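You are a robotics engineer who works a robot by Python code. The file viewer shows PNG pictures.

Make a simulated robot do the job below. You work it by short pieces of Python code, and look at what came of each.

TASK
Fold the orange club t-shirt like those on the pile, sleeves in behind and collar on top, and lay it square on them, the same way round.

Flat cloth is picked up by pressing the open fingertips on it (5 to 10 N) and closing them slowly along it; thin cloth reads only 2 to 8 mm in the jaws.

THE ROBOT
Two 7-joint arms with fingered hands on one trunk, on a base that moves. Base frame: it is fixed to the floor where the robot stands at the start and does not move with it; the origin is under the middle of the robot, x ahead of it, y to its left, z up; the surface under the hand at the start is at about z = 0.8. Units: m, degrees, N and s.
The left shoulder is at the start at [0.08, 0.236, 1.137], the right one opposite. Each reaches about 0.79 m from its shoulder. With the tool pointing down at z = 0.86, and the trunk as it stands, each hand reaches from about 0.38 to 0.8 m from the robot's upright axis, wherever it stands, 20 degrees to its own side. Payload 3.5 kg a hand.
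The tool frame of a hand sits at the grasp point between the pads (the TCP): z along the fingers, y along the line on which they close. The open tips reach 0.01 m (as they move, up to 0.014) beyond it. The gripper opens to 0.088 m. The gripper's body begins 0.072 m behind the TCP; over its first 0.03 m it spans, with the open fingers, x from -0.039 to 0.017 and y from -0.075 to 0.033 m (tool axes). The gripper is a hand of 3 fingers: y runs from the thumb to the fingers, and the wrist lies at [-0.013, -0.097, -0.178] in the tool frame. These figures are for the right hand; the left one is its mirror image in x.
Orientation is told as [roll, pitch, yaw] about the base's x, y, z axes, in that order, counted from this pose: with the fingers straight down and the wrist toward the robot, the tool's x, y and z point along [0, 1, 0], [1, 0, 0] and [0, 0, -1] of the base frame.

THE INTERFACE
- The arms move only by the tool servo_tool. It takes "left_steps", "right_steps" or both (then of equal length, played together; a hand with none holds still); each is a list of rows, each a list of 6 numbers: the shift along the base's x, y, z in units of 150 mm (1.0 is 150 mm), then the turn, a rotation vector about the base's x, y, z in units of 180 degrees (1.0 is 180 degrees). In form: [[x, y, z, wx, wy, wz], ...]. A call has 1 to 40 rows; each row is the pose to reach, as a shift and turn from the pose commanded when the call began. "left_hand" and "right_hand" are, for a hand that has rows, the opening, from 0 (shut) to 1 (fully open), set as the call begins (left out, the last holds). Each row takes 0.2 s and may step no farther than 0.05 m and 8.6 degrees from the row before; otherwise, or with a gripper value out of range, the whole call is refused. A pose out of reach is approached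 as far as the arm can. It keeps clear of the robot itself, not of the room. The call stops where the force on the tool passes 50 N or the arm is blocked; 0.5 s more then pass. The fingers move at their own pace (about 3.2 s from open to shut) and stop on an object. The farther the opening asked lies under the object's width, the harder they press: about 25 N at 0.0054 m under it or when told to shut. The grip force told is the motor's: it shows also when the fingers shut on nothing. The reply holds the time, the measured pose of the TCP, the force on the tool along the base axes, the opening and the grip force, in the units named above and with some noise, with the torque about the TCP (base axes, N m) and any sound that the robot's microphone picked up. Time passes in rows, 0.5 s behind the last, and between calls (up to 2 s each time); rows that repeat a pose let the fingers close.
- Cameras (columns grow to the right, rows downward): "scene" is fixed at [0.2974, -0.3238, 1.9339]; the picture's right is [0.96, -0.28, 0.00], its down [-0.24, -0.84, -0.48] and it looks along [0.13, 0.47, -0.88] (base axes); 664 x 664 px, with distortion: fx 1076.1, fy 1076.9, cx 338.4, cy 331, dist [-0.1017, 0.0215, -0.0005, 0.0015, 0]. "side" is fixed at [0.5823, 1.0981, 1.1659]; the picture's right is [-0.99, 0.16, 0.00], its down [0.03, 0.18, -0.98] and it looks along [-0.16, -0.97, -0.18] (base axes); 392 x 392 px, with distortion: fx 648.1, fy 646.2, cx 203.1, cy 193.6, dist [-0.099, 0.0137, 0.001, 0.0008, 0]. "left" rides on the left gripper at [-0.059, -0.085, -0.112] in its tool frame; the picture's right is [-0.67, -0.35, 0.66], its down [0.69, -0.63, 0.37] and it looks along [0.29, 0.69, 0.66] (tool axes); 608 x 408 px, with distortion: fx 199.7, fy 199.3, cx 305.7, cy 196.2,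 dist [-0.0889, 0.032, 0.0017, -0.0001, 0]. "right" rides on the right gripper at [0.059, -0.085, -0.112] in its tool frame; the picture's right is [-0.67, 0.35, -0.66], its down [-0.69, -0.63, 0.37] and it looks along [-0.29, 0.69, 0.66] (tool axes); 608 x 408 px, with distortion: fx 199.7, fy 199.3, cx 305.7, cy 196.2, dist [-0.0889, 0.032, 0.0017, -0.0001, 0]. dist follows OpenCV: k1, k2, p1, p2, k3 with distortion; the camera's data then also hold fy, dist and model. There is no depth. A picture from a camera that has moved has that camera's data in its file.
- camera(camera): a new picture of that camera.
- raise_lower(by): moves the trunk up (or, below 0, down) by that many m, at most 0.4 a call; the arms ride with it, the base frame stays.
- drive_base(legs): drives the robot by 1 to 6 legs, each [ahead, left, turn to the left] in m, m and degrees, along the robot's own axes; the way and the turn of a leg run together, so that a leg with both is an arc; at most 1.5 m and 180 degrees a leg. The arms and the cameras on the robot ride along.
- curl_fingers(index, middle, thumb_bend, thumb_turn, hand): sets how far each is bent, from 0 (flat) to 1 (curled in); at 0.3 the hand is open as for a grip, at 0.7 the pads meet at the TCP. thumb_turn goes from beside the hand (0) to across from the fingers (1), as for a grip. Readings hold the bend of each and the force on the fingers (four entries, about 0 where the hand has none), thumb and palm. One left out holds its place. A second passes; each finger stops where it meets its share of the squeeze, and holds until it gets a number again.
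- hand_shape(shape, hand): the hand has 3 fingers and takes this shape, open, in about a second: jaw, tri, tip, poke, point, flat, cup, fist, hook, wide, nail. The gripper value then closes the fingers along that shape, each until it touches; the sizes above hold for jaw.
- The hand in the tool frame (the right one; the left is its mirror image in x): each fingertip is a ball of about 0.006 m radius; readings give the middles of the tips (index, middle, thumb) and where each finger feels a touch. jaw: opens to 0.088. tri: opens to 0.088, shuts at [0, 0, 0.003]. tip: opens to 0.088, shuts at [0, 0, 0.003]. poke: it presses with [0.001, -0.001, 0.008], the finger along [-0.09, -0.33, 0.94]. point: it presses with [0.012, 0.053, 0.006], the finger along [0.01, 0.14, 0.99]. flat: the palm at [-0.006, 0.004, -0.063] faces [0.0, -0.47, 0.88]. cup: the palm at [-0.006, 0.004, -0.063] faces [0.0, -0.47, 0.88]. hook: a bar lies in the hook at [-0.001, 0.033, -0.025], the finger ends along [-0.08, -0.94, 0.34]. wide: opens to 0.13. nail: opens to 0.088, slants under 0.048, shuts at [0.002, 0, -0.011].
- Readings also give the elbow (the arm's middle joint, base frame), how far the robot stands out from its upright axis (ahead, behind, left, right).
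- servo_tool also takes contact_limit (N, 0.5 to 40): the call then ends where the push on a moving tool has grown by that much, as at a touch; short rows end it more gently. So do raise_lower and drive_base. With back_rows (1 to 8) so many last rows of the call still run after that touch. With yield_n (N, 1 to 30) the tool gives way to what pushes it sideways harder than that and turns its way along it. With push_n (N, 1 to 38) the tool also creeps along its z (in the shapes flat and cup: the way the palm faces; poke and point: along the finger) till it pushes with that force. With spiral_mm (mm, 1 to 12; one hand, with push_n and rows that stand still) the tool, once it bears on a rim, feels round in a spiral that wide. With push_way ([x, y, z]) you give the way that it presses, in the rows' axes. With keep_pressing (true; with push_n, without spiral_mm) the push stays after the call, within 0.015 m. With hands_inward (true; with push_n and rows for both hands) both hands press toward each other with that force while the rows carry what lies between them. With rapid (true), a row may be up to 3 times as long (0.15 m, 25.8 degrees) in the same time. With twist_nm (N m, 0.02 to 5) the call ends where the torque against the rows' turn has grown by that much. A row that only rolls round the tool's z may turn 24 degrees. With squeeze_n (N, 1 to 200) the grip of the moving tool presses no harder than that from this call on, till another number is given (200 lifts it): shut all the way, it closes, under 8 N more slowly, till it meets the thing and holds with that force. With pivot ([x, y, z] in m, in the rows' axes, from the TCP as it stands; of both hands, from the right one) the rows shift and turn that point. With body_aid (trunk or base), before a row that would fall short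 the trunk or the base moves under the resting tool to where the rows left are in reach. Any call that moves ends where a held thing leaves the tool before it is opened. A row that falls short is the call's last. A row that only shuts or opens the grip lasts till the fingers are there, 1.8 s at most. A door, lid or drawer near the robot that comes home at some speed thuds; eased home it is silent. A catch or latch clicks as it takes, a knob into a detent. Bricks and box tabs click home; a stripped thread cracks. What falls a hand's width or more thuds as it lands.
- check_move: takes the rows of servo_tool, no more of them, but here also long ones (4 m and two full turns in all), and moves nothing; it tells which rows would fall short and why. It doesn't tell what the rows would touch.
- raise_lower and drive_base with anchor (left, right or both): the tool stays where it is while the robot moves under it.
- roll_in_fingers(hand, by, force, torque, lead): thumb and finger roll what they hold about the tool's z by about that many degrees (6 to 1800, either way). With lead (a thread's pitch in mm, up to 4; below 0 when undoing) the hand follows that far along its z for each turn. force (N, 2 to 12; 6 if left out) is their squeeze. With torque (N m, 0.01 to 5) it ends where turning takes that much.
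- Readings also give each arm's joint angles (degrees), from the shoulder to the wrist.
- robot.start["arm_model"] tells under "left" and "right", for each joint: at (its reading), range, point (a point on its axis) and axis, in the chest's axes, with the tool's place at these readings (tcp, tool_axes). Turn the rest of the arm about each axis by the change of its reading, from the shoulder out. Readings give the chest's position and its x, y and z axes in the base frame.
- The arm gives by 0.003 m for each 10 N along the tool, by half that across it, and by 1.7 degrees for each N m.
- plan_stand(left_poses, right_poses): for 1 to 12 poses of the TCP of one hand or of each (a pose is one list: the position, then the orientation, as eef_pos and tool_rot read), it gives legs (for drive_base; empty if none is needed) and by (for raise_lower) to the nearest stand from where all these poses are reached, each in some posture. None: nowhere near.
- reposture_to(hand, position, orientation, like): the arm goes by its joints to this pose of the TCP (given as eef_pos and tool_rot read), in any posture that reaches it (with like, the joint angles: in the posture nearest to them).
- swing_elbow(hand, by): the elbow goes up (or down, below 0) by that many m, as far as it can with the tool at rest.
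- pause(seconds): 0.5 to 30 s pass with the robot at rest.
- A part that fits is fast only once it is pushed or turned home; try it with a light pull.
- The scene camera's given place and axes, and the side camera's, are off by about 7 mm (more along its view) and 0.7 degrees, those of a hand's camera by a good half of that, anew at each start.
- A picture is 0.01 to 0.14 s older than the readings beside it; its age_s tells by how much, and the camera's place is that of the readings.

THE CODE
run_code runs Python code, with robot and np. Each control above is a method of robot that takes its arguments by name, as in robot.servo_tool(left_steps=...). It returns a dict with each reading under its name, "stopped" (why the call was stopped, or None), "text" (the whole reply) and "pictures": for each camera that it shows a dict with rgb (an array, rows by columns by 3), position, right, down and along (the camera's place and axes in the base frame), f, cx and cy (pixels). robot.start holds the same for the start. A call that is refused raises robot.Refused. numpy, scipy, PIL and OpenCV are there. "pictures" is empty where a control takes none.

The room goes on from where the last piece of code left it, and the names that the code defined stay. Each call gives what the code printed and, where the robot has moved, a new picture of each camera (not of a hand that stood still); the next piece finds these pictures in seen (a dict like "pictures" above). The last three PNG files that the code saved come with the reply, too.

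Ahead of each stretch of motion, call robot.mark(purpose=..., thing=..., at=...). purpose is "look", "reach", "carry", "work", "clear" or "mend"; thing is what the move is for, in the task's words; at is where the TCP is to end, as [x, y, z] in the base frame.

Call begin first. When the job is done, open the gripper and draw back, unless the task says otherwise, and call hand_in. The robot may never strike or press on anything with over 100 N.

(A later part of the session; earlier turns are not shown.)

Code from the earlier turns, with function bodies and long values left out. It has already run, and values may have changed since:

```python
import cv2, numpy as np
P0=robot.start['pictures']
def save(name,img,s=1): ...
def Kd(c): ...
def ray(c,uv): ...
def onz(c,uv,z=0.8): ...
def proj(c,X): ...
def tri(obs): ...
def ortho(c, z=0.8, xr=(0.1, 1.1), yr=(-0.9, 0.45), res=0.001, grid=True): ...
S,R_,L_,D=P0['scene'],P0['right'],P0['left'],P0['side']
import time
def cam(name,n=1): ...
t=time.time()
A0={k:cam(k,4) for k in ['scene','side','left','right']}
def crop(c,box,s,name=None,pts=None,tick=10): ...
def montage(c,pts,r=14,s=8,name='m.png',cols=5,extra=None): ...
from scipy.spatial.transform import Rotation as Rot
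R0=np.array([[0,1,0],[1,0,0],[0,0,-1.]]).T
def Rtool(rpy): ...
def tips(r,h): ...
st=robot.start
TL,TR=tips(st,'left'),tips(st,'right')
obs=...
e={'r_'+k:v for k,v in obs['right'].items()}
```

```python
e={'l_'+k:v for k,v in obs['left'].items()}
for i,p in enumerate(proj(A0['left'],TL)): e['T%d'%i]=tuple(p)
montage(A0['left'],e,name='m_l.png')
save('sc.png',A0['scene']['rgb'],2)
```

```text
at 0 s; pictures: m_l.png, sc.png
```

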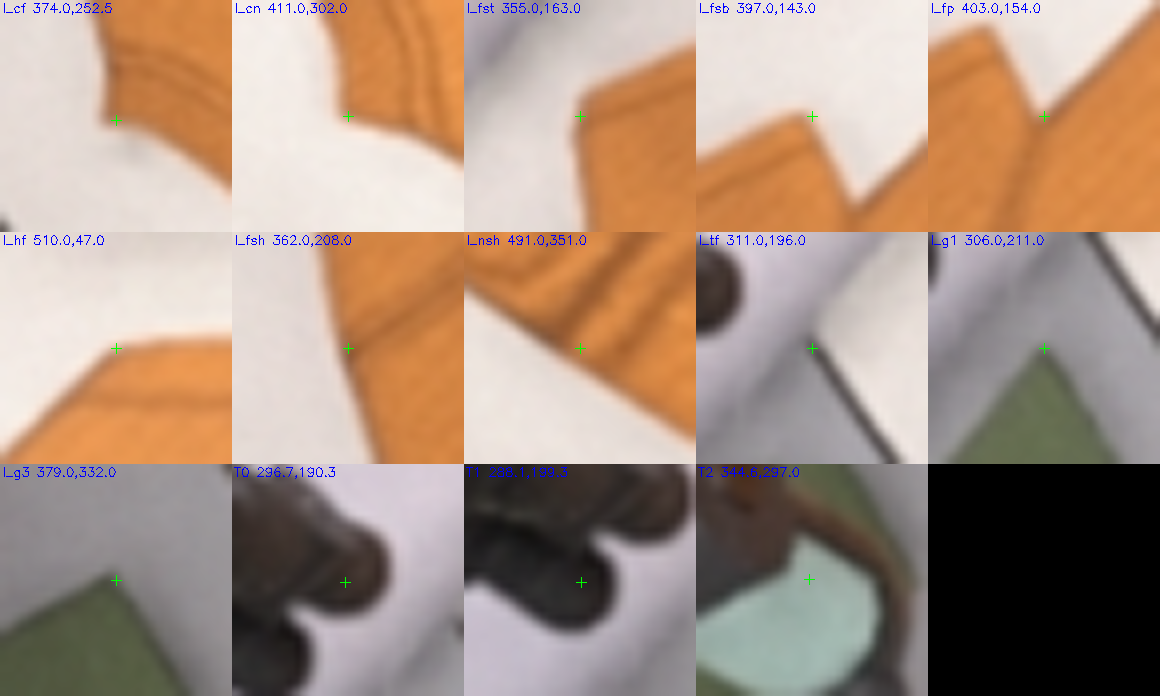

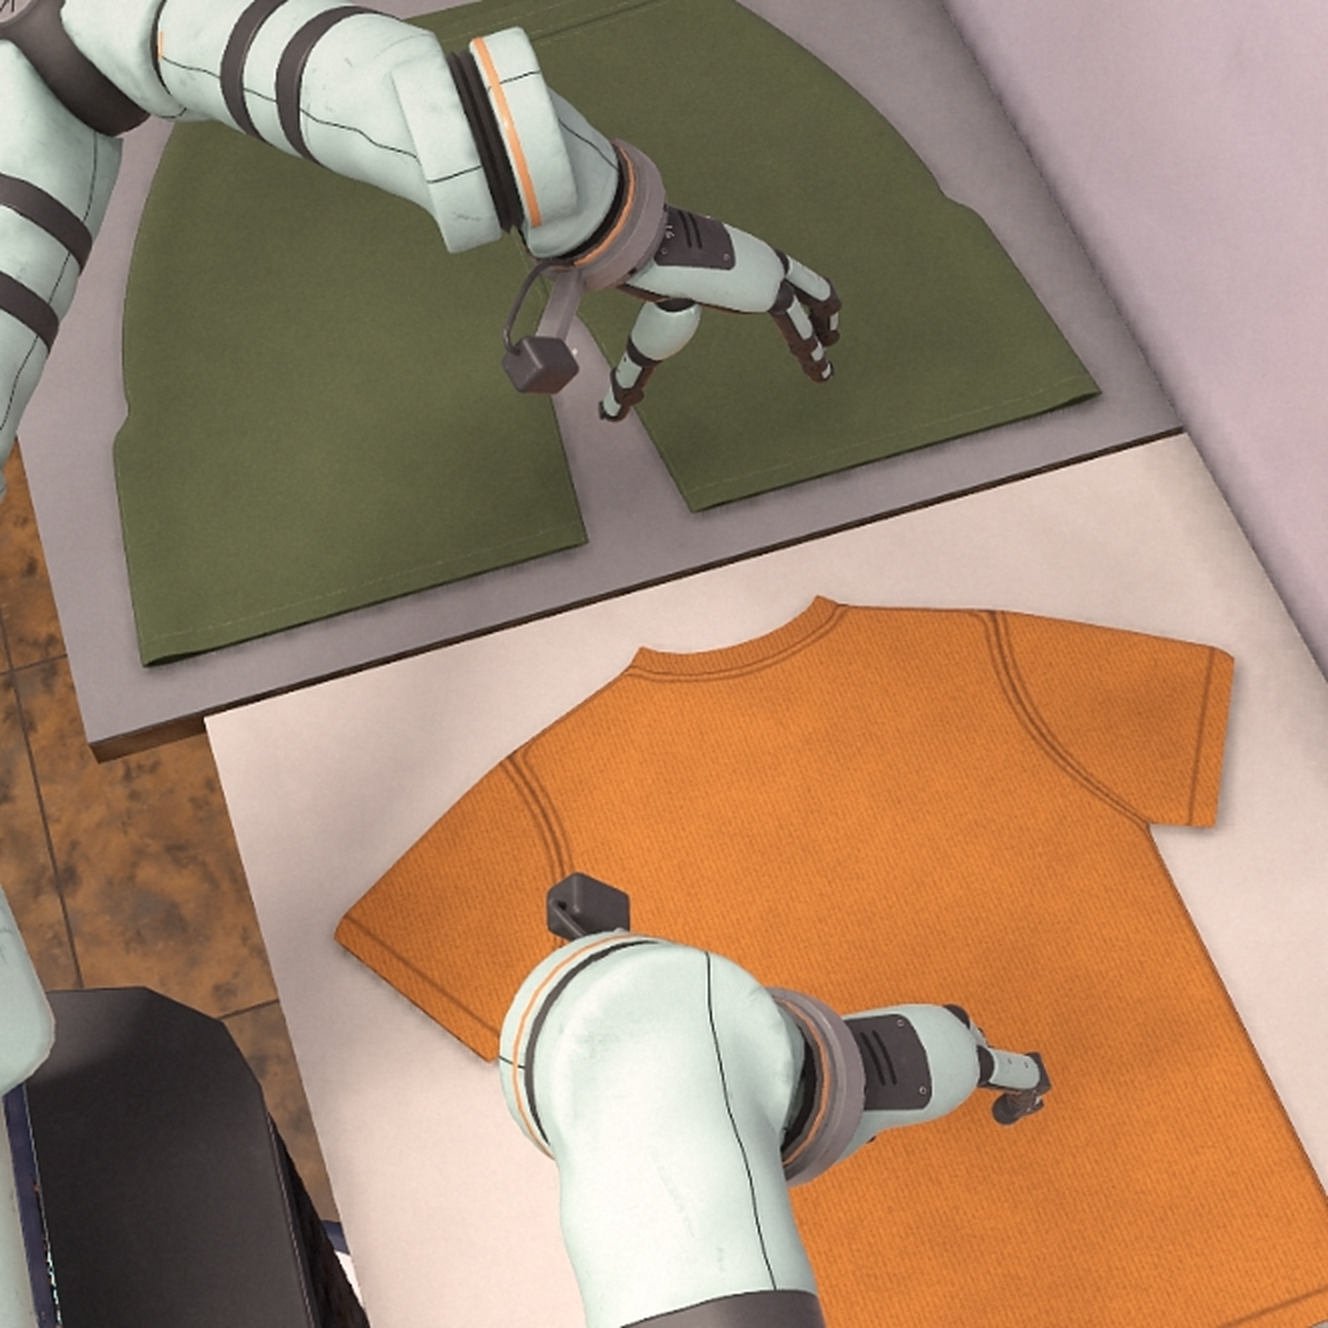

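```python
from scipy.optimize import least_squares
obs={'scene':dict(cf=(408.3,297.2),cn=(319.7,323),fst=(616.6,328.8),fsb=(606.8,412.7),fp=(574.3,411.6),nst=(166.6,468.5),fsh=(496.3,305.2),nsh=(252.5,378.3),tl=(101.6,358.2),tf=(592,215.6),g1=(550.2,196.2),g3=(293.8,271)),
'right':dict(cf=(49,69.2),fst=(201.2,91.3),fsb=(215.2,125.7),fp=(201.2,128.1),hf=(284.3,203.2),hn=(205.2,346.6),fsh=(134,80.4),tf=(160.7,38),g1=(131.2,22)),
'left':dict(cf=(372.2,253),cn=(410.1,302.2),fst=(355.2,161),fsb=(396,142.6),fp=(402.8,154.2),hf=(509.8,47),fsh=(361.2,208.2),nsh=(490.3,352.3),tf=(311,195),g1=(305.8,210.5),g3=(378.7,330.8)),
'side':dict(cf=(109,358.7),cn=(198.3,351.3),fp=(18.6,308.5),hf=(28,256.5),hn=(206.3,246.3),nst=(321,306),fsh=(34.3,349.8),nsh=(258,331.2))}
known=[('scene',TL[2],(306.5,204),1.5),('scene',TL[0],(409.5,185),1.5),('scene',TL[1],(412,167),2),('scene',TR[1],(503,555),1.5),
('side',TL[2],(210.3,111.2),0.7),('side',TL[0],(133.2,112.5),0.8),('side',TR[2],(199,94.5),1),
('right',TR[0],(316,188),0.7),('right',TR[1],(325.7,199.2),0.7),('left',TL[0],(296.2,188.6),0.7),('left',TL[1],(286.8,199.8),0.7)]
cams=['scene','side','right','left']
def adj(c,p):
    c=dict(c); Rm=Rot.from_rotvec(p[3:]).as_matrix()
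    c['position']=np.array(c['position'])+p[:3]
    for k in ['right','down','along']: c[k]=Rm@np.array(c[k])
    return c
names=sorted({k for o in obs.values() for k in o if sum(k in q for q in obs.values())>=2})
X0=np.array([tri([(A0[c],obs[c][n]) for c in cams if n in obs[c]])[0] for n in names])
shirtpts=[n for n in names if n[0] in 'cfhn']
def res(v):
    r=[];C={}
    for i,c in enumerate(cams):
        p=v[6*i:6*i+6];C[c]=adj(A0[c],p);s=1 if i<2 else 0.55
        r+=list(p[:3]/(0.006*s))+list(p[3:]/np.radians(0.6*s))
    X=v[25:].reshape(-1,3);zs=v[24]
    for j,n in enumerate(names):
        for c in cams:
            if n in obs[c]: r+=list((proj(C[c],X[j])[0]-obs[c][n])/0.6)
        if n in shirtpts: r.append((X[j,2]-zs)/0.002)
        if n=='tf': r.append((X[j,2]-zs+0.005)/0.003)
    for c,Xk,uv,s in known: r+=list((proj(C[c],Xk)[0]-uv)/s)
    return np.array(r)
sol=least_squares(res,np.r_[np.zeros(24),0.805,X0.ravel()],loss='soft_l1')
v=sol.x;print(sol.cost,v[24])
CAL={c:v[6*i:6*i+6] for i,c in enumerate(cams)}
for c in cams: print(c,CAL[c][:3],np.degrees(CAL[c][3:]))
PT={n:v[25:].reshape(-1,3)[j] for j,n in enumerate(names)}
for n in names: print(n,PT[n])
# hand camera corrections, kept in the camera's own frame
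CF={}
for h in ['left','right']:
    M=np.array([A0[h]['right'],A0[h]['down'],A0[h]['along']]);CF[h]=(M@CAL[h][:3],M@CAL[h][3:])
def fix(name,c):
    if name in CF:
        M=np.array([c['right'],c['down'],c['along']]); return adj(c,np.r_[M.T@CF[name][0],M.T@CF[name][1]])
    return adj(c,CAL[name])
B0={k:fix(k,A0[k]) for k in cams}
zs=v[24]
print('nsb,np',onz(B0['side'],[(266.5,286),(246,293)],zs),onz(B0['scene'],[(245,530)],zs))
print('table',onz(B0['scene'],[(101.6,358.2),(592,215.6),(184,662)],zs-0.005),onz(B0['side'],[(232,213)],zs-0.005))
save('o_right.png',ortho(B0['right'],zs,xr=(0.15,0.95),yr=(-0.6,0.4),res=0.0008));save('o_left.png',ortho(B0['left'],zs,xr=(0.15,0.95),yr=(-0.6,0.4),res=0.0008));save('o_scene.png',ortho(B0['scene'],zs,xr=(0.15,0.95),yr=(-0.6,0.4),res=0.0008))
```

```text
24.33724846086569 0.8033290628269115
scene [-0.0041  0.0094 -0.0032] [ 0.5083 -0.5155 -0.0301]
side [0.0007 0.0019 0.0016] [ 0.4842  0.1838 -0.007 ]
right [ 0.0006 -0.0004 -0.0026] [ 0.0519 -0.012  -0.0441]
left [ 0.0038  0.0019 -0.0049] [ 0.0845 -0.0045 -0.0646]
cf [0.5725 0.3215 0.8032]
cn [0.458  0.3156 0.8034]
fp [0.7103 0.1209 0.8028]
fsb [0.747  0.1085 0.8038]
fsh [0.6728 0.2804 0.8035]
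fst [0.8029 0.2094 0.8029]
g1 [0.7972 0.4157 0.8059]
g3 [0.4474 0.3978 0.8008]
hf [ 0.7232 -0.1713  0.8029]
hn [ 0.3601 -0.1901  0.804 ]
nsh [0.3615 0.2639 0.8041]
nst [0.2409 0.1804 0.8032]
tf [0.8419 0.3785 0.7972]
nsb,np [[0.3006 0.0731 0.8033]
 [0.3435 0.1024 0.8033]] [[0.3092 0.086  0.8033]]
table [[ 0.1941  0.3427  0.7983]
 [ 0.8417  0.3772  0.7983]
 [ 0.2135 -0.0352  0.7983]] [[ 0.235  -0.5234  0.7983]]
at 0 s; pictures: o_right.png, o_left.png, o_scene.png
```

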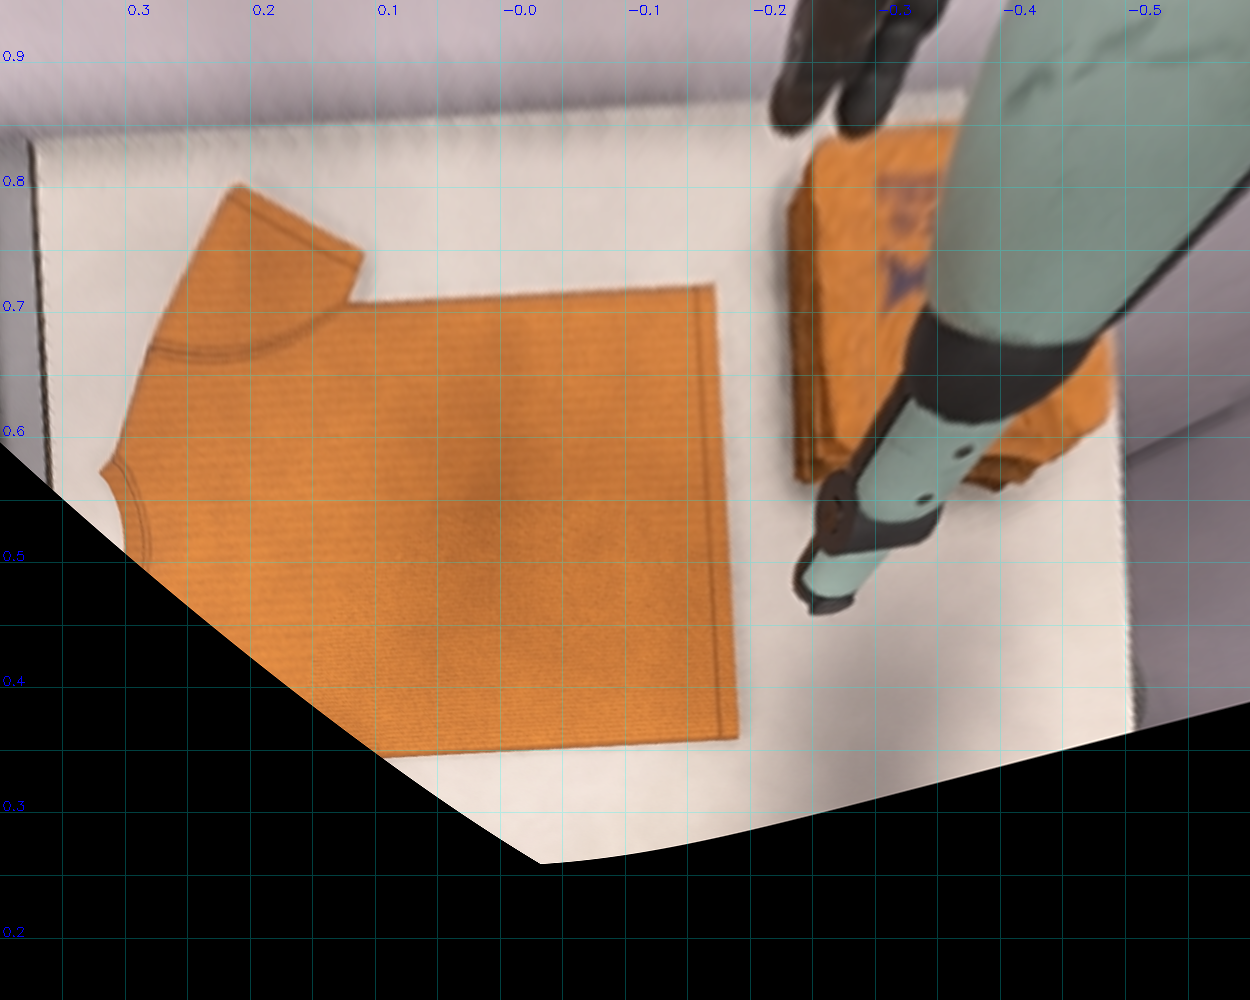

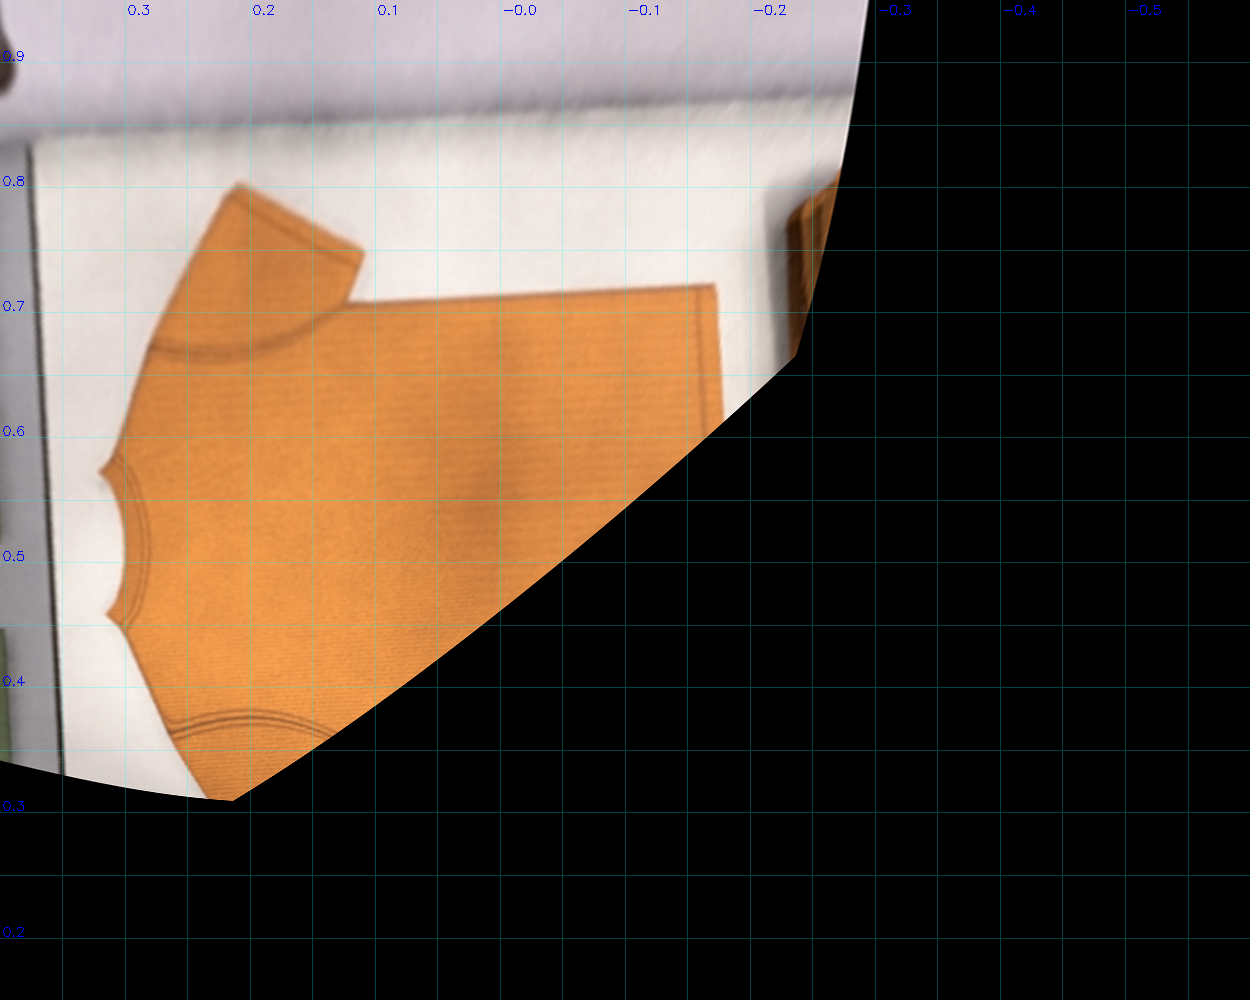

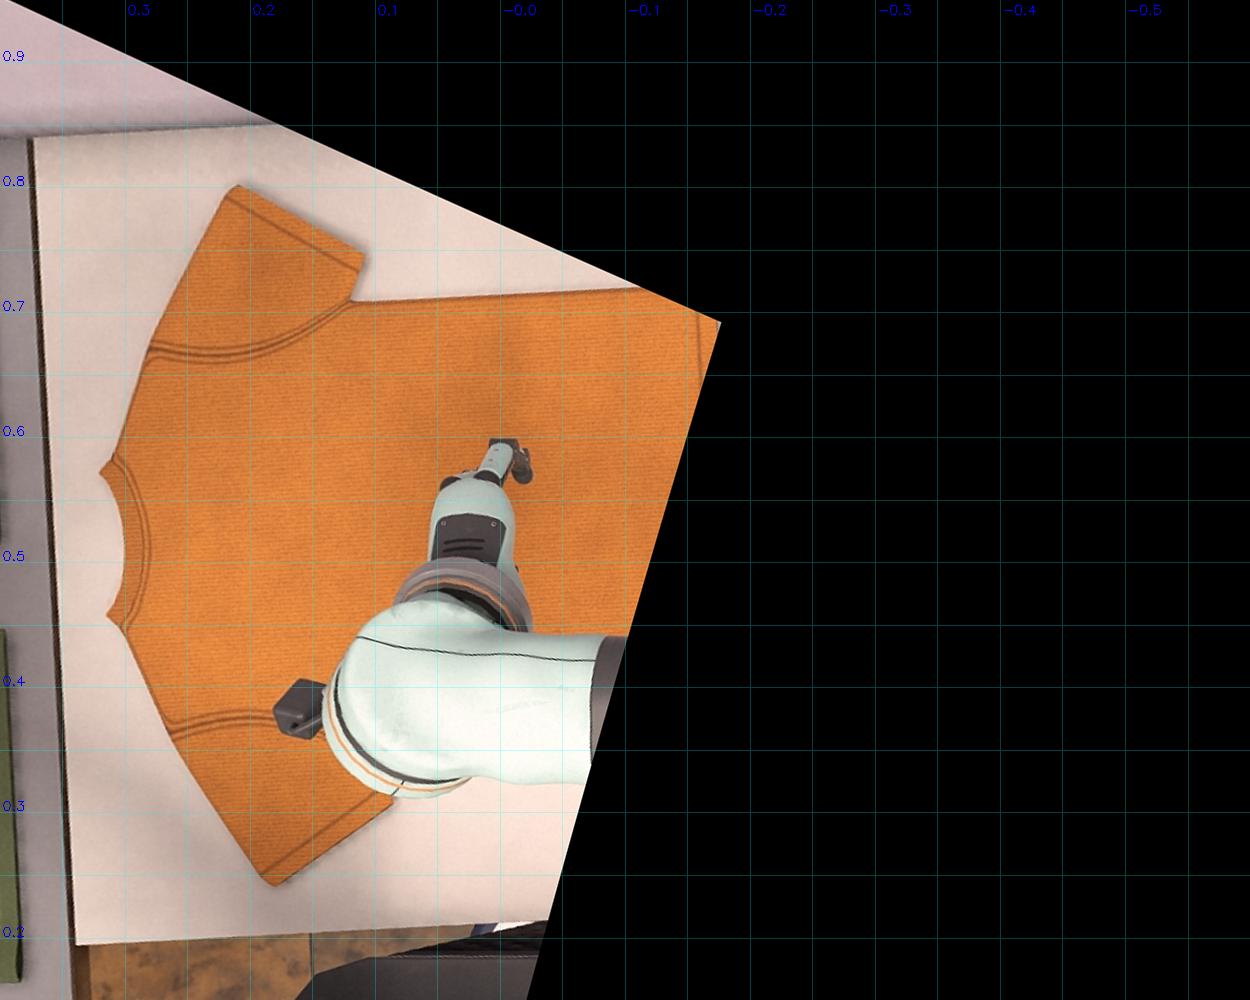

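```python
O=np.array([0.5417,-0.1807]);eu=np.array([0.99866,0.0518]);ev=np.array([-0.0518,0.99866])
def uv(p): p=np.array(p)[...,:2]-O; return np.stack([p@eu,p@ev],-1)
def xy(u,v,z=None): 
    p=O+u*eu+v*ev
    return p if z is None else np.r_[p,z]
for n in names: print(n,uv(PT[n]))
print('emblem left tip',tri([(B0['right'],(312.5,238.5)),(B0['side'],(54,218))]))
print('collar tip far(-y)',tri([(B0['right'],(331,299.5)),(B0['side'],(110,208))]))
print('bottom corner far',tri([(B0['right'],(305,204)),(B0['side'],(3,248)),(B0['left'],(512,19))]))
print('bottom corner near',tri([(B0['right'],(276.5,262.5)),(B0['side'],(107.5,245))]))
save('a.png',ortho(B0['right'],0.862,xr=(0.45,0.9),yr=(-0.55,-0.15),res=0.0005))
save('b.png',ortho(B0['side'],0.862,xr=(0.45,0.9),yr=(-0.55,-0.15),res=0.0005))
```

```text
cf [0.0568 0.5   ]
cn [-0.0579  0.5   ]
fp [0.184  0.2924]
fsb [0.22   0.2782]
fsh [0.1548 0.4537]
fst [0.2811 0.3761]
g1 [0.2861 0.5823]
g3 [-0.0642  0.5826]
hf [ 0.1817 -0.    ]
hn [-0.1818 -0.    ]
nsh [-0.157   0.4533]
nst [-0.2817  0.3762]
tf [0.3288 0.5429]
emblem left tip (array([ 0.671 , -0.2793,  0.8503]), [0.007, 0.007])
collar tip far(-y) (array([ 0.5562, -0.3974,  0.8498]), [0.0025, 0.0025])
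bottom corner far (array([ 0.7775, -0.2296,  0.8047]), [0.0011, 0.0025, 0.0033])
bottom corner near (array([ 0.5656, -0.236 ,  0.8034]), [0.0014, 0.0014])
at 0 s; pictures: a.png, b.png
```

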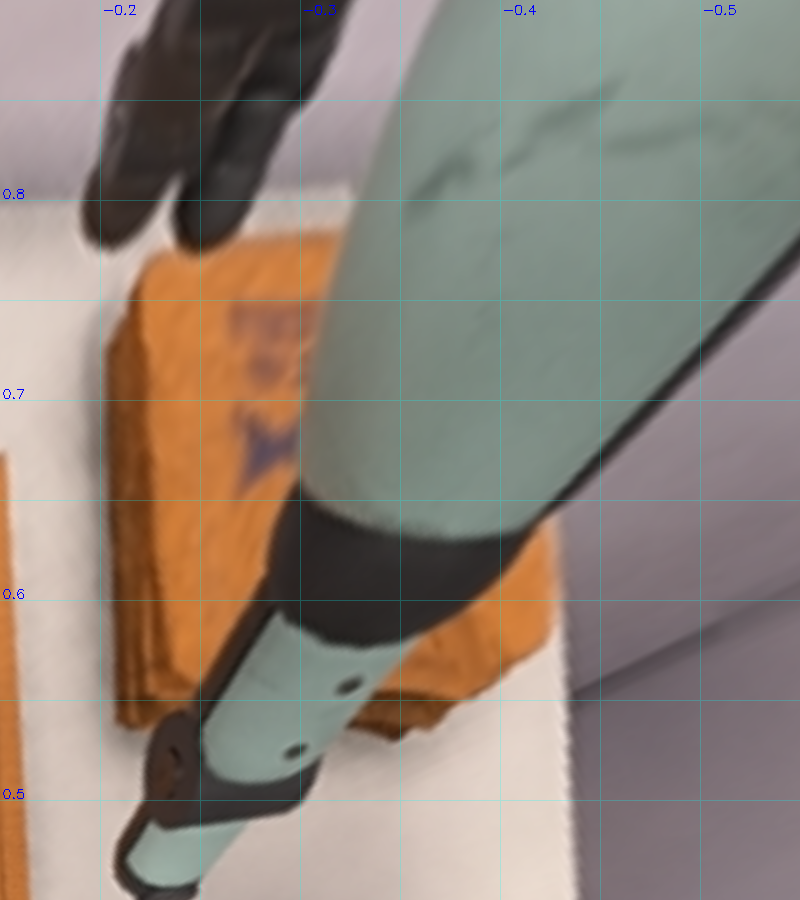

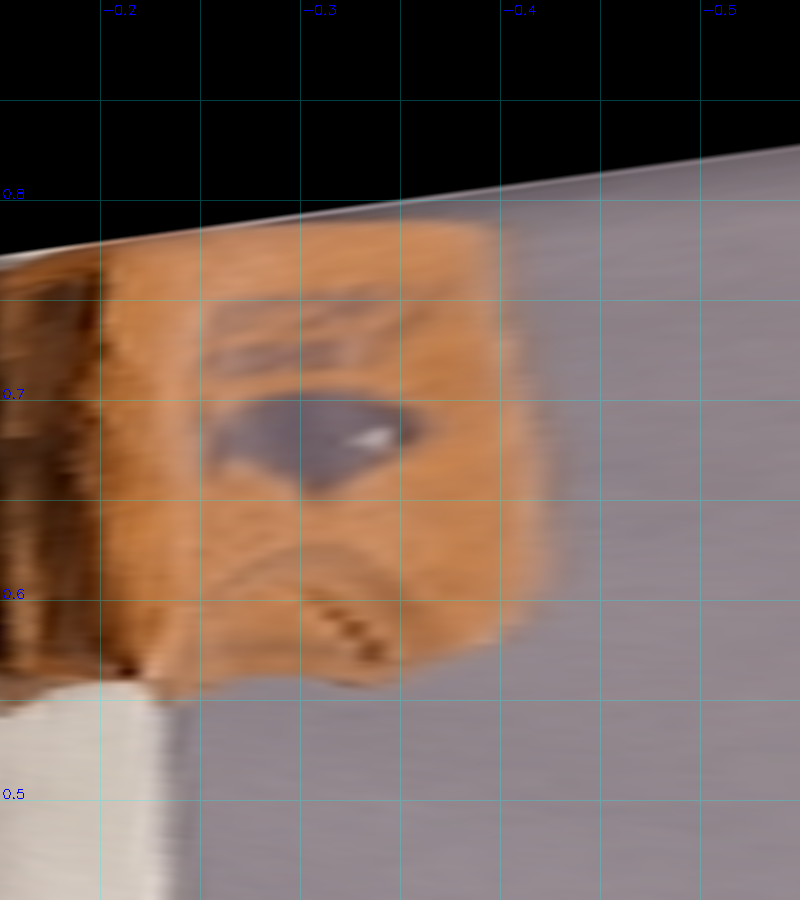

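```python
from scipy.spatial.transform import Slerp
from scipy.interpolate import CubicSpline, PchipInterpolator
last=robot.start
def E(r,p,y): return Rot.from_euler('xyz',[r,p,y],degrees=True)
def pose(h,r=None):
    r=r or last
    return np.array(r[h+'_eef_pos'],float),E(*r[h+'_tool_rot'])
def rows(h,poses,base=None):
    p0,r0=base or pose(h)
    return [list(map(float,np.r_[(np.array(p)-p0)/0.15,(r*r0.inv()).as_rotvec()/np.pi])) for p,r in poses]
def chk(L=None,R=None):
    kw={}
    if L: kw['left_steps']=rows('left',L)
    if R: kw['right_steps']=rows('right',R)
    r=robot.check_move(**kw); return r['text']
Y=E(0,0,3)
print(chk([(xy(0.247,0.365,0.86),Y),(xy(0.247,0.365,0.805),Y),(xy(0.1,0.365,0.94),Y),(xy(-0.03,0.365,0.82),Y)],
          [(xy(0.156,0.03,0.86),Y),(xy(0.156,0.03,0.805),Y),(xy(0.1,0.03,0.85),Y),(xy(0.05,0.03,0.82),Y)]))
print('-----')
print(chk([(xy(-0.247,0.365,0.86),Y),(xy(-0.247,0.365,0.805),Y),(xy(-0.1,0.365,0.94),Y),(xy(0.03,0.365,0.82),Y)],
          [(xy(-0.156,0.03,0.86),Y),(xy(-0.156,0.03,0.805),Y),(xy(-0.1,0.03,0.85),Y),(xy(-0.05,0.03,0.82),Y)]))
print('-----')
def P6(p,rpy): return [float(a) for a in list(p)+list(rpy)]
r=robot.plan_stand(left_poses=[P6(xy(0.247,0.365,0.805),(0,0,3)),P6(xy(-0.247,0.365,0.805),(0,0,3))],right_poses=[P6(xy(0.156,0.03,0.805),(0,0,3)),P6(xy(-0.156,0.03,0.805),(0,0,3))])
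print(r)
```

```text
left hand would fall short: row 1, 2 (row 1: the arm is stretched; short by 0.011 m and 0.0 degrees; another posture of the arm reaches the last pose; with body_aid the robot looks for a place from which the rows are in reach)
left fingertips at the last pose, as now bent (base frame): [[0.541, 0.179, 0.82], [0.541, 0.193, 0.819], [0.442, 0.179, 0.821]]
right fingertips at the last pose, as now bent (base frame): [[0.638, -0.141, 0.819], [0.639, -0.155, 0.818], [0.539, -0.152, 0.82]]
-----
left hand would fall short: row 1, 2, 3 (row 1: joint 4 at its end (1 is at the shoulder); short by 0.207 m and 2.0 degrees; another posture of the arm reaches the last pose; with body_aid the robot looks for a place from which the rows are in reach)
right hand would fall short: row 1, 2, 3, 4 (row 1: joint 4, 5 at its end (1 is at the shoulder); short by 0.038 m and 1.0 degrees; another posture of the arm reaches the last pose; with body_aid the robot looks for a place from which the rows are in reach)
left fingertips at the last pose, as now bent (base frame): [[0.601, 0.182, 0.82], [0.601, 0.196, 0.819], [0.502, 0.182, 0.821]]
right fingertips at the last pose, as now bent (base frame): [[0.538, -0.146, 0.819], [0.539, -0.16, 0.818], [0.439, -0.157, 0.82]]
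-----
{'stopped': None, 'text': 'legs: [[0.075, -0.3, 0.0]]\nby: -0.1', 'legs': [[0.075, -0.3, 0.0]], 'by': -0.1, 'pictures': {}}
at 0 s; pictures: scene, side
```

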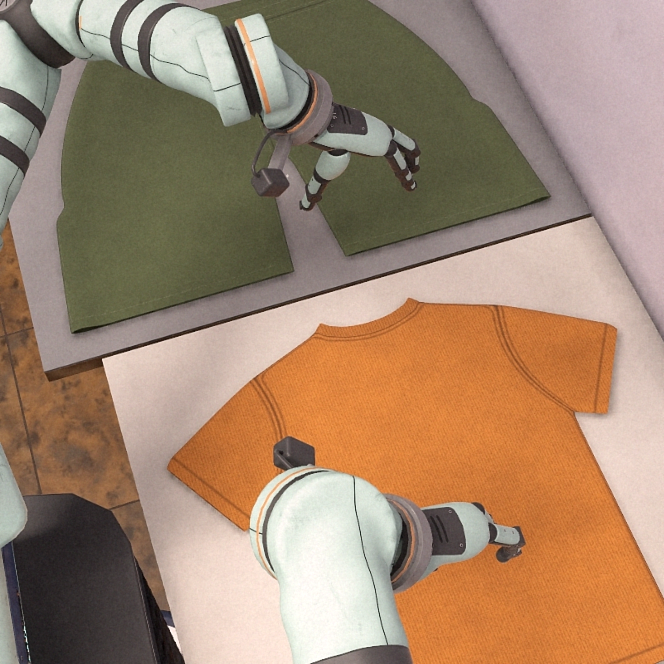

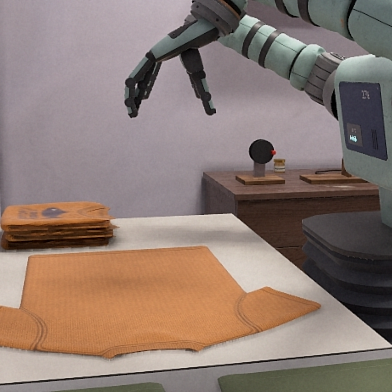

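```python
def short(t): return ' | '.join(l[:230] for l in t.split('\n') if 'fingertips' not in l)
for u,v_ in [(0.247,0.365),(0.23,0.35),(0.215,0.33)]:
  for dz in [0,0.05,0.1]:
    for pit in [0]:
        print(u,dz,pit,short(chk([(xy(u,v_,0.805+dz),E(0,pit,3))])))
print(robot.plan_stand(left_poses=[P6(xy(0.247,0.365,0.805),(0,0,3)),P6(xy(-0.03,0.365,0.82),(0,0,3))],right_poses=[P6(xy(0.156,0.03,0.805),(0,0,3)),P6(xy(0.05,0.03,0.82),(0,0,3))])['text'])
for bx in [0.08,0.12,0.16]:
    d=np.array([bx,0,0])
    print(bx,short(chk([(d+xy(-0.247,0.365,0.86),Y),(d+xy(-0.247,0.365,0.805),Y),(d+xy(-0.1,0.365,0.94),Y),(d+xy(0.03,0.365,0.82),Y)],
          [(d+xy(-0.156,0.03,0.86),Y),(d+xy(-0.156,0.03,0.805),Y),(d+xy(-0.1,0.03,0.85),Y),(d+xy(-0.05,0.03,0.82),Y)])))
crop(A0['side'],(260,40,392,330),4,'a.png');crop(A0['scene'],(0,420,220,664),4,'b.png');
```

```text
0.247 0 0 left hand would fall short: row 1 (row 1: the arm is stretched; short by 0.025 m and 0.0 degrees; the last pose is in reach with the trunk moved by -0.1 m; with body_aid the robot looks for a place from which the rows are in reach
0.247 0.05 0 left hand would fall short: row 1 (row 1: the arm is stretched; short by 0.012 m and 0.0 degrees; the last pose is in reach with the trunk moved by -0.1 m; with body_aid the robot looks for a place from which the rows are in reach
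0.247 0.1 0 left hand would fall short: row 1 (row 1: the arm is stretched; short by 0.005 m and 0.0 degrees; the last pose is in reach with the trunk moved by -0.1 m; with body_aid the robot looks for a place from which the rows are in reach
0.23 0 0 left hand would fall short: row 1 (row 1: the arm is stretched; short by 0.008 m and 0.0 degrees; the last pose is in reach with the trunk moved by -0.1 m; with body_aid the robot looks for a place from which the rows are in reach
0.23 0.05 0 every row is in reach
0.23 0.1 0 every row is in reach
0.215 0 0 every row is in reach
0.215 0.05 0 every row is in reach
0.215 0.1 0 every row is in reach
legs: [[0.075, 0.0, 0.0]]
by: -0.1
0.08 left hand would fall short: row 1, 2 (row 1: joint 4 at its end (1 is at the shoulder); short by 0.117 m and 1.0 degrees; another posture of the arm reaches the last pose; with body_aid the robot looks for a place from which the r | right hand would fall short: row 2, 3 (row 2: joint 5 at its end (1 is at the shoulder); short by 0.039 m and 0.0 degrees; another posture of the arm reaches the last pose; with body_aid the robot looks for a place from which the 
0.12 every row is in reach
0.16 every row is in reach
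at 0 s; pictures: scene, side, a.png, b.png
```

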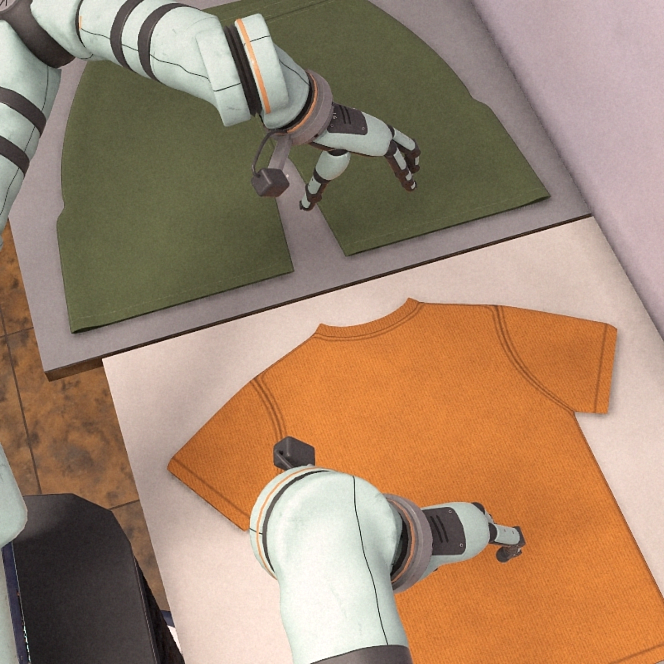

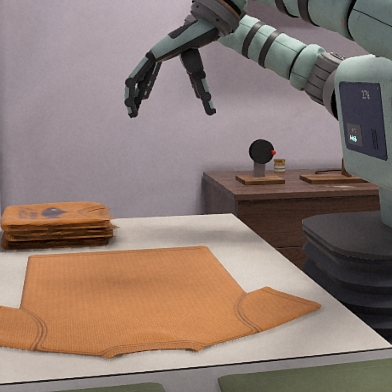

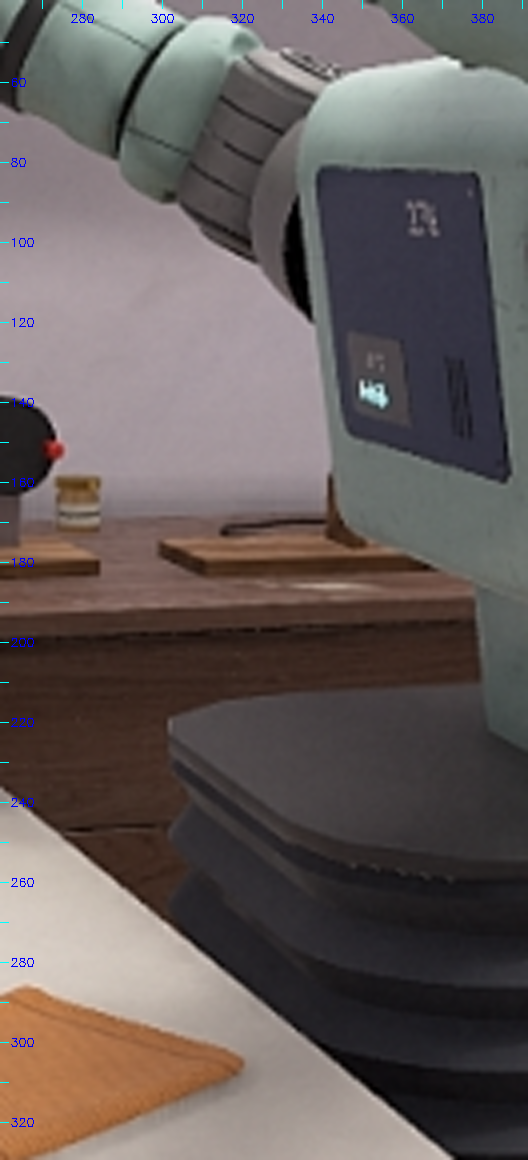

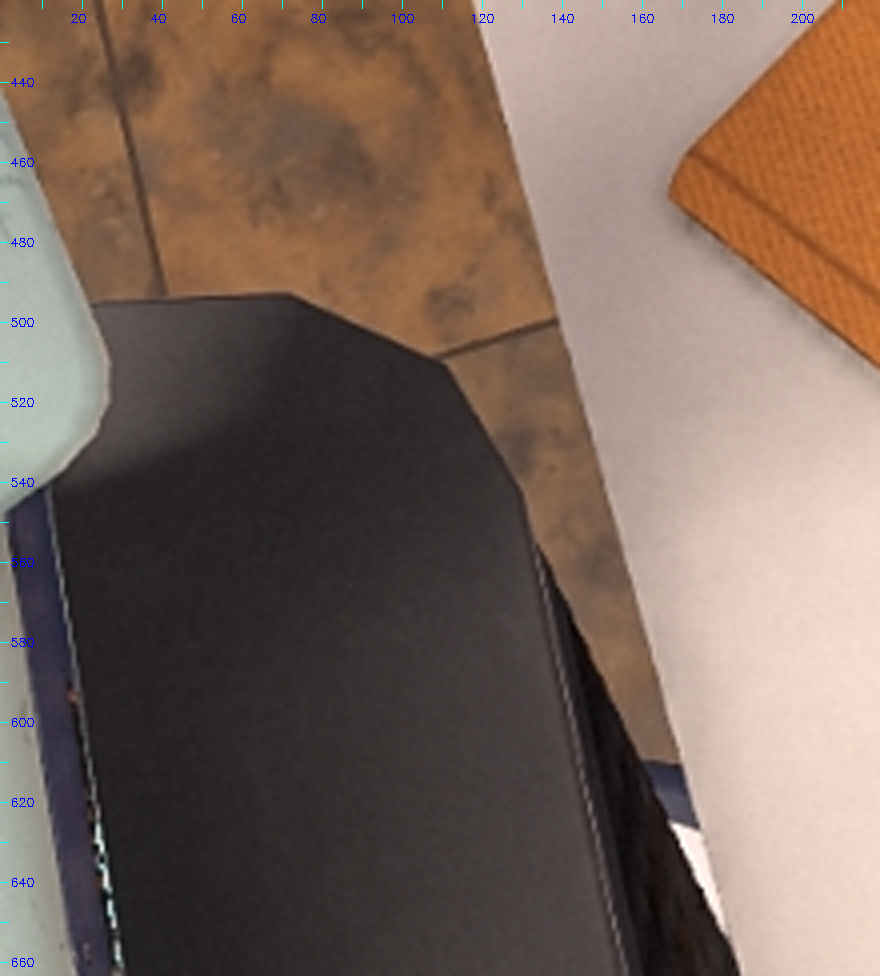

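```python
AM=robot.start['arm_model']
def fk(h,q):
    m=AM[h];Rm=np.eye(3);t=np.zeros(3);pts=[];axs=[]
    for i in range(7):
        a=Rm@np.array(m['axis'][i]);a/=np.linalg.norm(a);p=Rm@np.array(m['point'][i])+t
        pts.append(p);axs.append(a)
        Ri=Rot.from_rotvec(a*np.radians(q[i]-m['at'][i])).as_matrix()
        Rm=Ri@Rm;t=Ri@(t-p)+p
    return Rm@np.array(m['tcp'])+t,Rm@np.array(m['tool_axes']).T,np.array(pts),np.array(axs)
def chest(r=None):
    r=r or last
    return np.array(r['chest position']),np.array(r['chest axes']).T
def ik(h,p,rot,q0,ch=None,it=60):
    cp,cR=ch or chest()
    pt=cR.T@(np.array(p)-cp);Rt=cR.T@rot.as_matrix()@R0
    lim=np.array(AM[h]['range']);q=np.array(q0,float);mid=lim.mean(1);half=(lim[:,1]-lim[:,0])/2
    for k in range(it):
        x,Rm,pts,axs=fk(h,q)
        e=np.r_[pt-x,0.25*Rot.from_matrix(Rt@Rm.T).as_rotvec()]
        J=np.vstack([np.cross(axs,x-pts).T,0.25*axs.T])
        s=(q-mid)/half;w=1/(1+ (np.abs(s)/0.93)**16)
        Jw=J*w;Jp=(w[:,None])*(Jw.T@np.linalg.inv(Jw@Jw.T+1e-4*np.eye(6)))
        dq=Jp@e+(np.eye(7)-Jp@J)@(-0.08*s**7)
        dq*=min(1,0.2/np.abs(dq).max())
        q=np.clip(q+np.degrees(dq),lim[:,0],lim[:,1])
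    x,Rm,pts,axs=fk(h,q)
    return q,np.linalg.norm(pt-x),np.degrees(Rot.from_matrix(Rt@Rm.T).magnitude()),pts@cR.T+cp,np.min(np.minimum(q-lim[:,0],lim[:,1]-q))
def interp(poses,n=4):
    out=[poses[0]]
    for (p,r),(p2,r2) in zip(poses[:-1],poses[1:]):
        for s in np.linspace(0,1,n+1)[1:]:
            out.append((np.array(p)*(1-s)+np.array(p2)*s,Rot.from_rotvec((r2*r.inv()).as_rotvec()*s)*r))
    return out
def simpath(h,poses,ch=None,q0=None,show=True,n=3):
    q=q0 if q0 is not None else last[h+'_joint angles']
    for i,(p,r) in enumerate(interp(poses,n)):
        q,ep,er,pts,mg=ik(h,p,r,q,ch,it=25)
        if show and i%n==0: print(h[0],np.round(p,3),np.round(r.as_euler('xyz',degrees=True)),'err %.3f %.0f'%(ep,er),'q',np.round(q),'mg %.0f'%mg,'elb',np.round(pts[3],2))
    return q
cp,cR=chest()
for dz,bx in [(-0.1,-0.13),(-0.1,-0.17),(0,-0.13)]:
    ch=(cp+[bx,0,dz],cR);print(dz,bx)
    simpath('left',[pose('left'),(xy(-0.247,0.365,0.805),Y),(xy(0.03,0.365,0.82),Y),(xy(-0.075,0.44,0.82),E(0,0,-87)),(xy(-0.075,0.25,1.02),E(0,0,-87)),(xy(-0.075,0.05,0.84),E(0,0,-87))],ch)
    simpath('right',[pose('right'),(xy(-0.156,0.03,0.805),Y),(xy(-0.05,0.03,0.82),Y),(xy(0.075,0.44,0.82),E(0,0,93)),(xy(0.075,0.25,1.02),E(0,0,93)),(xy(0.075,0.05,0.84),E(0,0,93))],ch)
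```

```text
-0.1 -0.13
l [0.486 0.269 1.116] [-0.  0.  0.] err 0.000 0 q [ 101.   61.  -44.   73.  110. -117.   69.] mg 47 elb [0.19 0.4  1.12]
l [0.276 0.171 0.805] [0. 0. 3.] err 0.000 0 q [  58.   64.  -54.  142.   78. -116.  125.] mg 2 elb [0.14 0.46 0.96]
l [0.553 0.185 0.82 ] [0. 0. 3.] err 0.000 0 q [ 75.  42. -51.  72.  71. -84.  70.] mg 65 elb [0.22 0.35 0.97]
l [0.444 0.255 0.82 ] [  0.   0. -87.] err 0.000 0 q [  63.   52.  -32.   68.  132. -106.  -32.] mg 32 elb [0.18 0.42 0.95]
l [0.454 0.065 1.02 ] [  0.   0. -87.] err 0.000 0 q [  93.   34.  -33.   59.  134. -118.   -1.] mg 30 elb [0.25 0.29 1.05]
l [ 0.464 -0.135  0.84 ] [  0.   0. -87.] err 0.000 0 q [ 95.  -2. -33.  21. 102. -86. -30.] mg 19 elb [0.23 0.11 1.01]
r [ 0.443 -0.092  1.123] [0. 0. 0.] err 0.000 0 q [ 133.   53.  -90.   80. -113.   94. -152.] mg 20 elb [ 0.17 -0.32  1.24]
r [ 0.384 -0.159  0.805] [0. 0. 3.] err 0.000 0 q [ 109.   63. -111.  119. -147.   62. -101.] mg 17 elb [ 0.19 -0.4   1.13]
r [ 0.49  -0.153  0.82 ] [0. 0. 3.] err 0.000 0 q [ 108.   53. -109.   92. -126.   52. -119.] mg 38 elb [ 0.22 -0.36  1.12]
r [0.594 0.263 0.82 ] [ 0.  0. 93.] err 0.134 91 q [  95.   -2.  -52.   20.  -89.   55. -172.] mg 0 elb [ 0.22 -0.11  1.  ]
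r [0.604 0.073 1.02 ] [ 0.  0. 93.] err 0.090 103 q [ 106.   18.  -50.   20.  -88.   86. -172.] mg 0 elb [ 0.25 -0.18  1.09]
r [ 0.614 -0.127  0.84 ] [ 0.  0. 93.] err 0.086 125 q [  88.   28.  -49.   19.  -89.   89. -172.] mg 0 elb [ 0.25 -0.27  1.01]
-0.1 -0.17
l [0.486 0.269 1.116] [-0.  0.  0.] err 0.000 0 q [ 103.   53.  -42.   58.  103. -114.   60.] mg 50 elb [0.17 0.36 1.13]
l [0.276 0.171 0.805] [0. 0. 3.] err 0.000 0 q [  65.   65.  -60.  134.   75. -106.  119.] mg 10 elb [0.11 0.46 0.99]
l [0.553 0.185 0.82 ] [0. 0. 3.] err 0.000 0 q [ 82.  37. -56.  54.  73. -75.  60.] mg 52 elb [0.2  0.32 0.99]
l [0.444 0.255 0.82 ] [  0.   0. -87.] err 0.000 0 q [  70.   44.  -31.   50.  130. -111.  -38.] mg 34 elb [0.17 0.37 0.96]
l [0.454 0.065 1.02 ] [  0.   0. -87.] err 0.000 0 q [ 100.   26.  -27.   36.  127. -122.  -12.] mg 34 elb [0.21 0.24 1.08]
l [ 0.464 -0.135  0.84 ] [  0.   0. -87.] err 0.025 3 q [ 95.  -0. -35.  21. 102. -82. -33.] mg 19 elb [0.19 0.12 1.01]
r [ 0.443 -0.092  1.123] [0. 0. 0.] err 0.000 0 q [ 134.   47.  -96.   68. -106.   88. -157.] mg 15 elb [ 0.14 -0.29  1.24]
r [ 0.384 -0.159  0.805] [0. 0. 3.] err 0.000 0 q [ 108.   60. -110.  109. -140.   58. -107.] mg 24 elb [ 0.16 -0.39  1.12]
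r [ 0.49  -0.153  0.82 ] [0. 0. 3.] err 0.000 0 q [ 106.   48. -108.   79. -118.   49. -129.] mg 39 elb [ 0.19 -0.34  1.11]
r [0.594 0.263 0.82 ] [ 0.  0. 93.] err 0.160 97 q [  96.   -3.  -49.   14.  -87.   54. -172.] mg 0 elb [ 0.18 -0.1   1.01]
r [0.604 0.073 1.02 ] [ 0.  0. 93.] err 0.117 103 q [ 104.   18.  -47.   21.  -88.   82. -172.] mg 0 elb [ 0.21 -0.19  1.08]
r [ 0.614 -0.127  0.84 ] [ 0.  0. 93.] err 0.112 128 q [  88.   27.  -45.   16.  -88.   88. -172.] mg 0 elb [ 0.21 -0.26  1.01]
0 -0.13
l [0.486 0.269 1.116] [-0.  0.  0.] err 0.000 0 q [  85.   64.  -41.   86.  101. -106.   70.] mg 58 elb [0.18 0.43 1.17]
l [0.276 0.171 0.805] [0. 0. 3.] err 0.000 0 q [  45.   58.  -61.  134.   53. -104.  117.] mg 10 elb [0.11 0.46 1.  ]
l [0.553 0.185 0.82 ] [0. 0. 3.] err 0.000 0 q [ 69.  38. -58.  65.  62. -68.  68.] mg 61 elb [0.21 0.34 1.03]
l [0.444 0.255 0.82 ] [  0.   0. -87.] err 0.000 0 q [ 58.  48. -39.  61. 127. -93. -48.] mg 37 elb [0.17 0.41 1.02]
l [0.454 0.065 1.02 ] [  0.   0. -87.] err 0.000 0 q [  82.   36.  -38.   68.  126. -104.  -10.] mg 38 elb [0.24 0.31 1.1 ]
l [ 0.464 -0.135  0.84 ] [  0.   0. -87.] err 0.008 1 q [ 88.  -5. -39.  15. 102. -73. -43.] mg 13 elb [0.21 0.11 1.07]
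r [ 0.443 -0.092  1.123] [0. 0. 0.] err 0.000 0 q [ 120.   55.  -86.   94. -123.   89. -139.] mg 33 elb [ 0.19 -0.35  1.29]
r [ 0.384 -0.159  0.805] [0. 0. 3.] err 0.000 0 q [ 102.   53. -120.  111. -161.   56.  -84.] mg 3 elb [ 0.22 -0.37  1.18]
r [ 0.49  -0.153  0.82 ] [0. 0. 3.] err 0.000 0 q [  99.   46. -114.   85. -137.   44. -105.] mg 27 elb [ 0.23 -0.34  1.17]
r [0.594 0.263 0.82 ] [ 0.  0. 93.] err 0.149 95 q [  88.   -5.  -52.   17.  -88.   47. -172.] mg 0 elb [ 0.21 -0.1   1.07]
r [0.604 0.073 1.02 ] [ 0.  0. 93.] err 0.085 106 q [  99.   14.  -51.   18.  -88.   80. -172.] mg 0 elb [ 0.25 -0.18  1.15]
r [ 0.614 -0.127  0.84 ] [ 0.  0. 93.] err 0.098 128 q [  80.   26.  -46.   18.  -88.   81. -172.] mg 0 elb [ 0.24 -0.27  1.07]
at 0 s; pictures: none, as the robot has not moved
```

```python
def rep(r):
    global last
    if 'left_eef_pos' in r: last=r
    print('t',r.get('clock'),'stopped:',r['stopped'])
    for h in ['left','right']:
        print(' ',h[0],np.array(r[h+'_eef_pos']),'uv',uv(r[h+'_eef_pos']),r[h+'_tool_rot'],'F',r[h+'_ft_force'],'w',r[h+'_grip_width'],'gf',r[h+'_gripper_force'],'ff',r[h+'_finger forces'],'q',np.round(r[h+'_joint angles']))
    return r
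def mark(p,at,thing='orange club t-shirt'): robot.mark(purpose=p,thing=thing,at=[float(a) for a in at])
mark('reach',xy(0.245,0.362,0.806))
r=rep(robot.raise_lower(by=-0.1))
print(r['text'])
for u,v_ in [(0.25,0.365),(0.245,0.362),(0.235,0.355)]:
    print(u,short(chk([(xy(u,v_,0.85),Y),(xy(u,v_,0.80),Y)],[(xy(0.156,0.03,0.85),Y),(xy(0.156,0.03,0.80),Y)])))
```

```text
t 1.8 stopped: None
  l [0.4844 0.2695 1.0177] uv [-0.0339  0.4526] [-0.1, -0.1, 0.2] F [-0.1, 0.5, -0.5] w 0.0876 gf 0.0 ff [0.0, 0.0, 0.0, 0.1, 0.0, 0.1] q [  93.   96.  -39.  127.  122. -105.   91.]
  r [ 0.4419 -0.0922  1.0249] uv [-0.0951  0.0936] [-0.1, 0.1, 0.0] F [-1.0, 0.1, -0.8] w 0.0877 gf 0.0 ff [0.1, 0.1, 0.0, 0.0, 0.0, 0.0] q [ 136.   69.  -75.  130. -124.  109. -123.]
clock: 1.8
left_eef_pos: [0.4844, 0.2695, 1.0177]
left_tool_rot: [-0.1, -0.1, 0.2]
left_ft_force: [-0.1, 0.5, -0.5]
left_wrist_torque: [-0.07, 0.13, -0.01]
left_grip_width: 0.0876
left_gripper_force: 0.0
left_shape: jaw
left_bend: [0.3, 0.3, 0.3, 0.97]
left_finger forces: [0.0, 0.0, 0.0, 0.1, 0.0, 0.1]
left_fingertips: [[-0.0046, 0.0491, 0.002], [0.0083, 0.0504, 0.0031], [-0.0005, -0.0502, 0.0011]]
left_joint angles: [92.8, 96.4, -38.8, 126.6, 122.0, -105.2, 90.6]
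left_elbow: [0.231, 0.506, 1.103]
right_eef_pos: [0.4419, -0.0922, 1.0249]
right_tool_rot: [-0.1, 0.1, 0.0]
right_ft_force: [-1.0, 0.1, -0.8]
right_wrist_torque: [-0.01, -0.16, -0.11]
right_grip_width: 0.0877
right_gripper_force: 0.0
right_shape: jaw
right_bend: [0.3, 0.3, 0.3, 0.97]
right_finger forces: [0.1, 0.1, 0.0, 0.0, 0.0, 0.0]
right_fingertips: [[0.0051, 0.0495, 0.0018], [-0.0089, 0.0497, 0.0035], [-0.0002, -0.0502, 0.001]]
right_joint angles: [136.1, 68.6, -75.1, 129.6, -123.8, 109.3, -123.4]
right_elbow: [0.325, -0.392, 1.193]
trunk travel left (down, up): [-0.108, 0.347]
robot x, y, heading: [-0.0013, 0.0003, -0.0]
stands out: [0.55, 0.24, 0.57, 0.45]
chest position: [0.0678, 0.0007, 1.0178]
chest axes: [[0.9493, -0.0002, -0.3144], [0.0, 1.0, -0.0006], [0.3144, 0.0006, 0.9493]]
0.25 every row is in reach
0.245 every row is in reach
0.235 every row is in reach
at 2 s; pictures: scene, right, left, side
```

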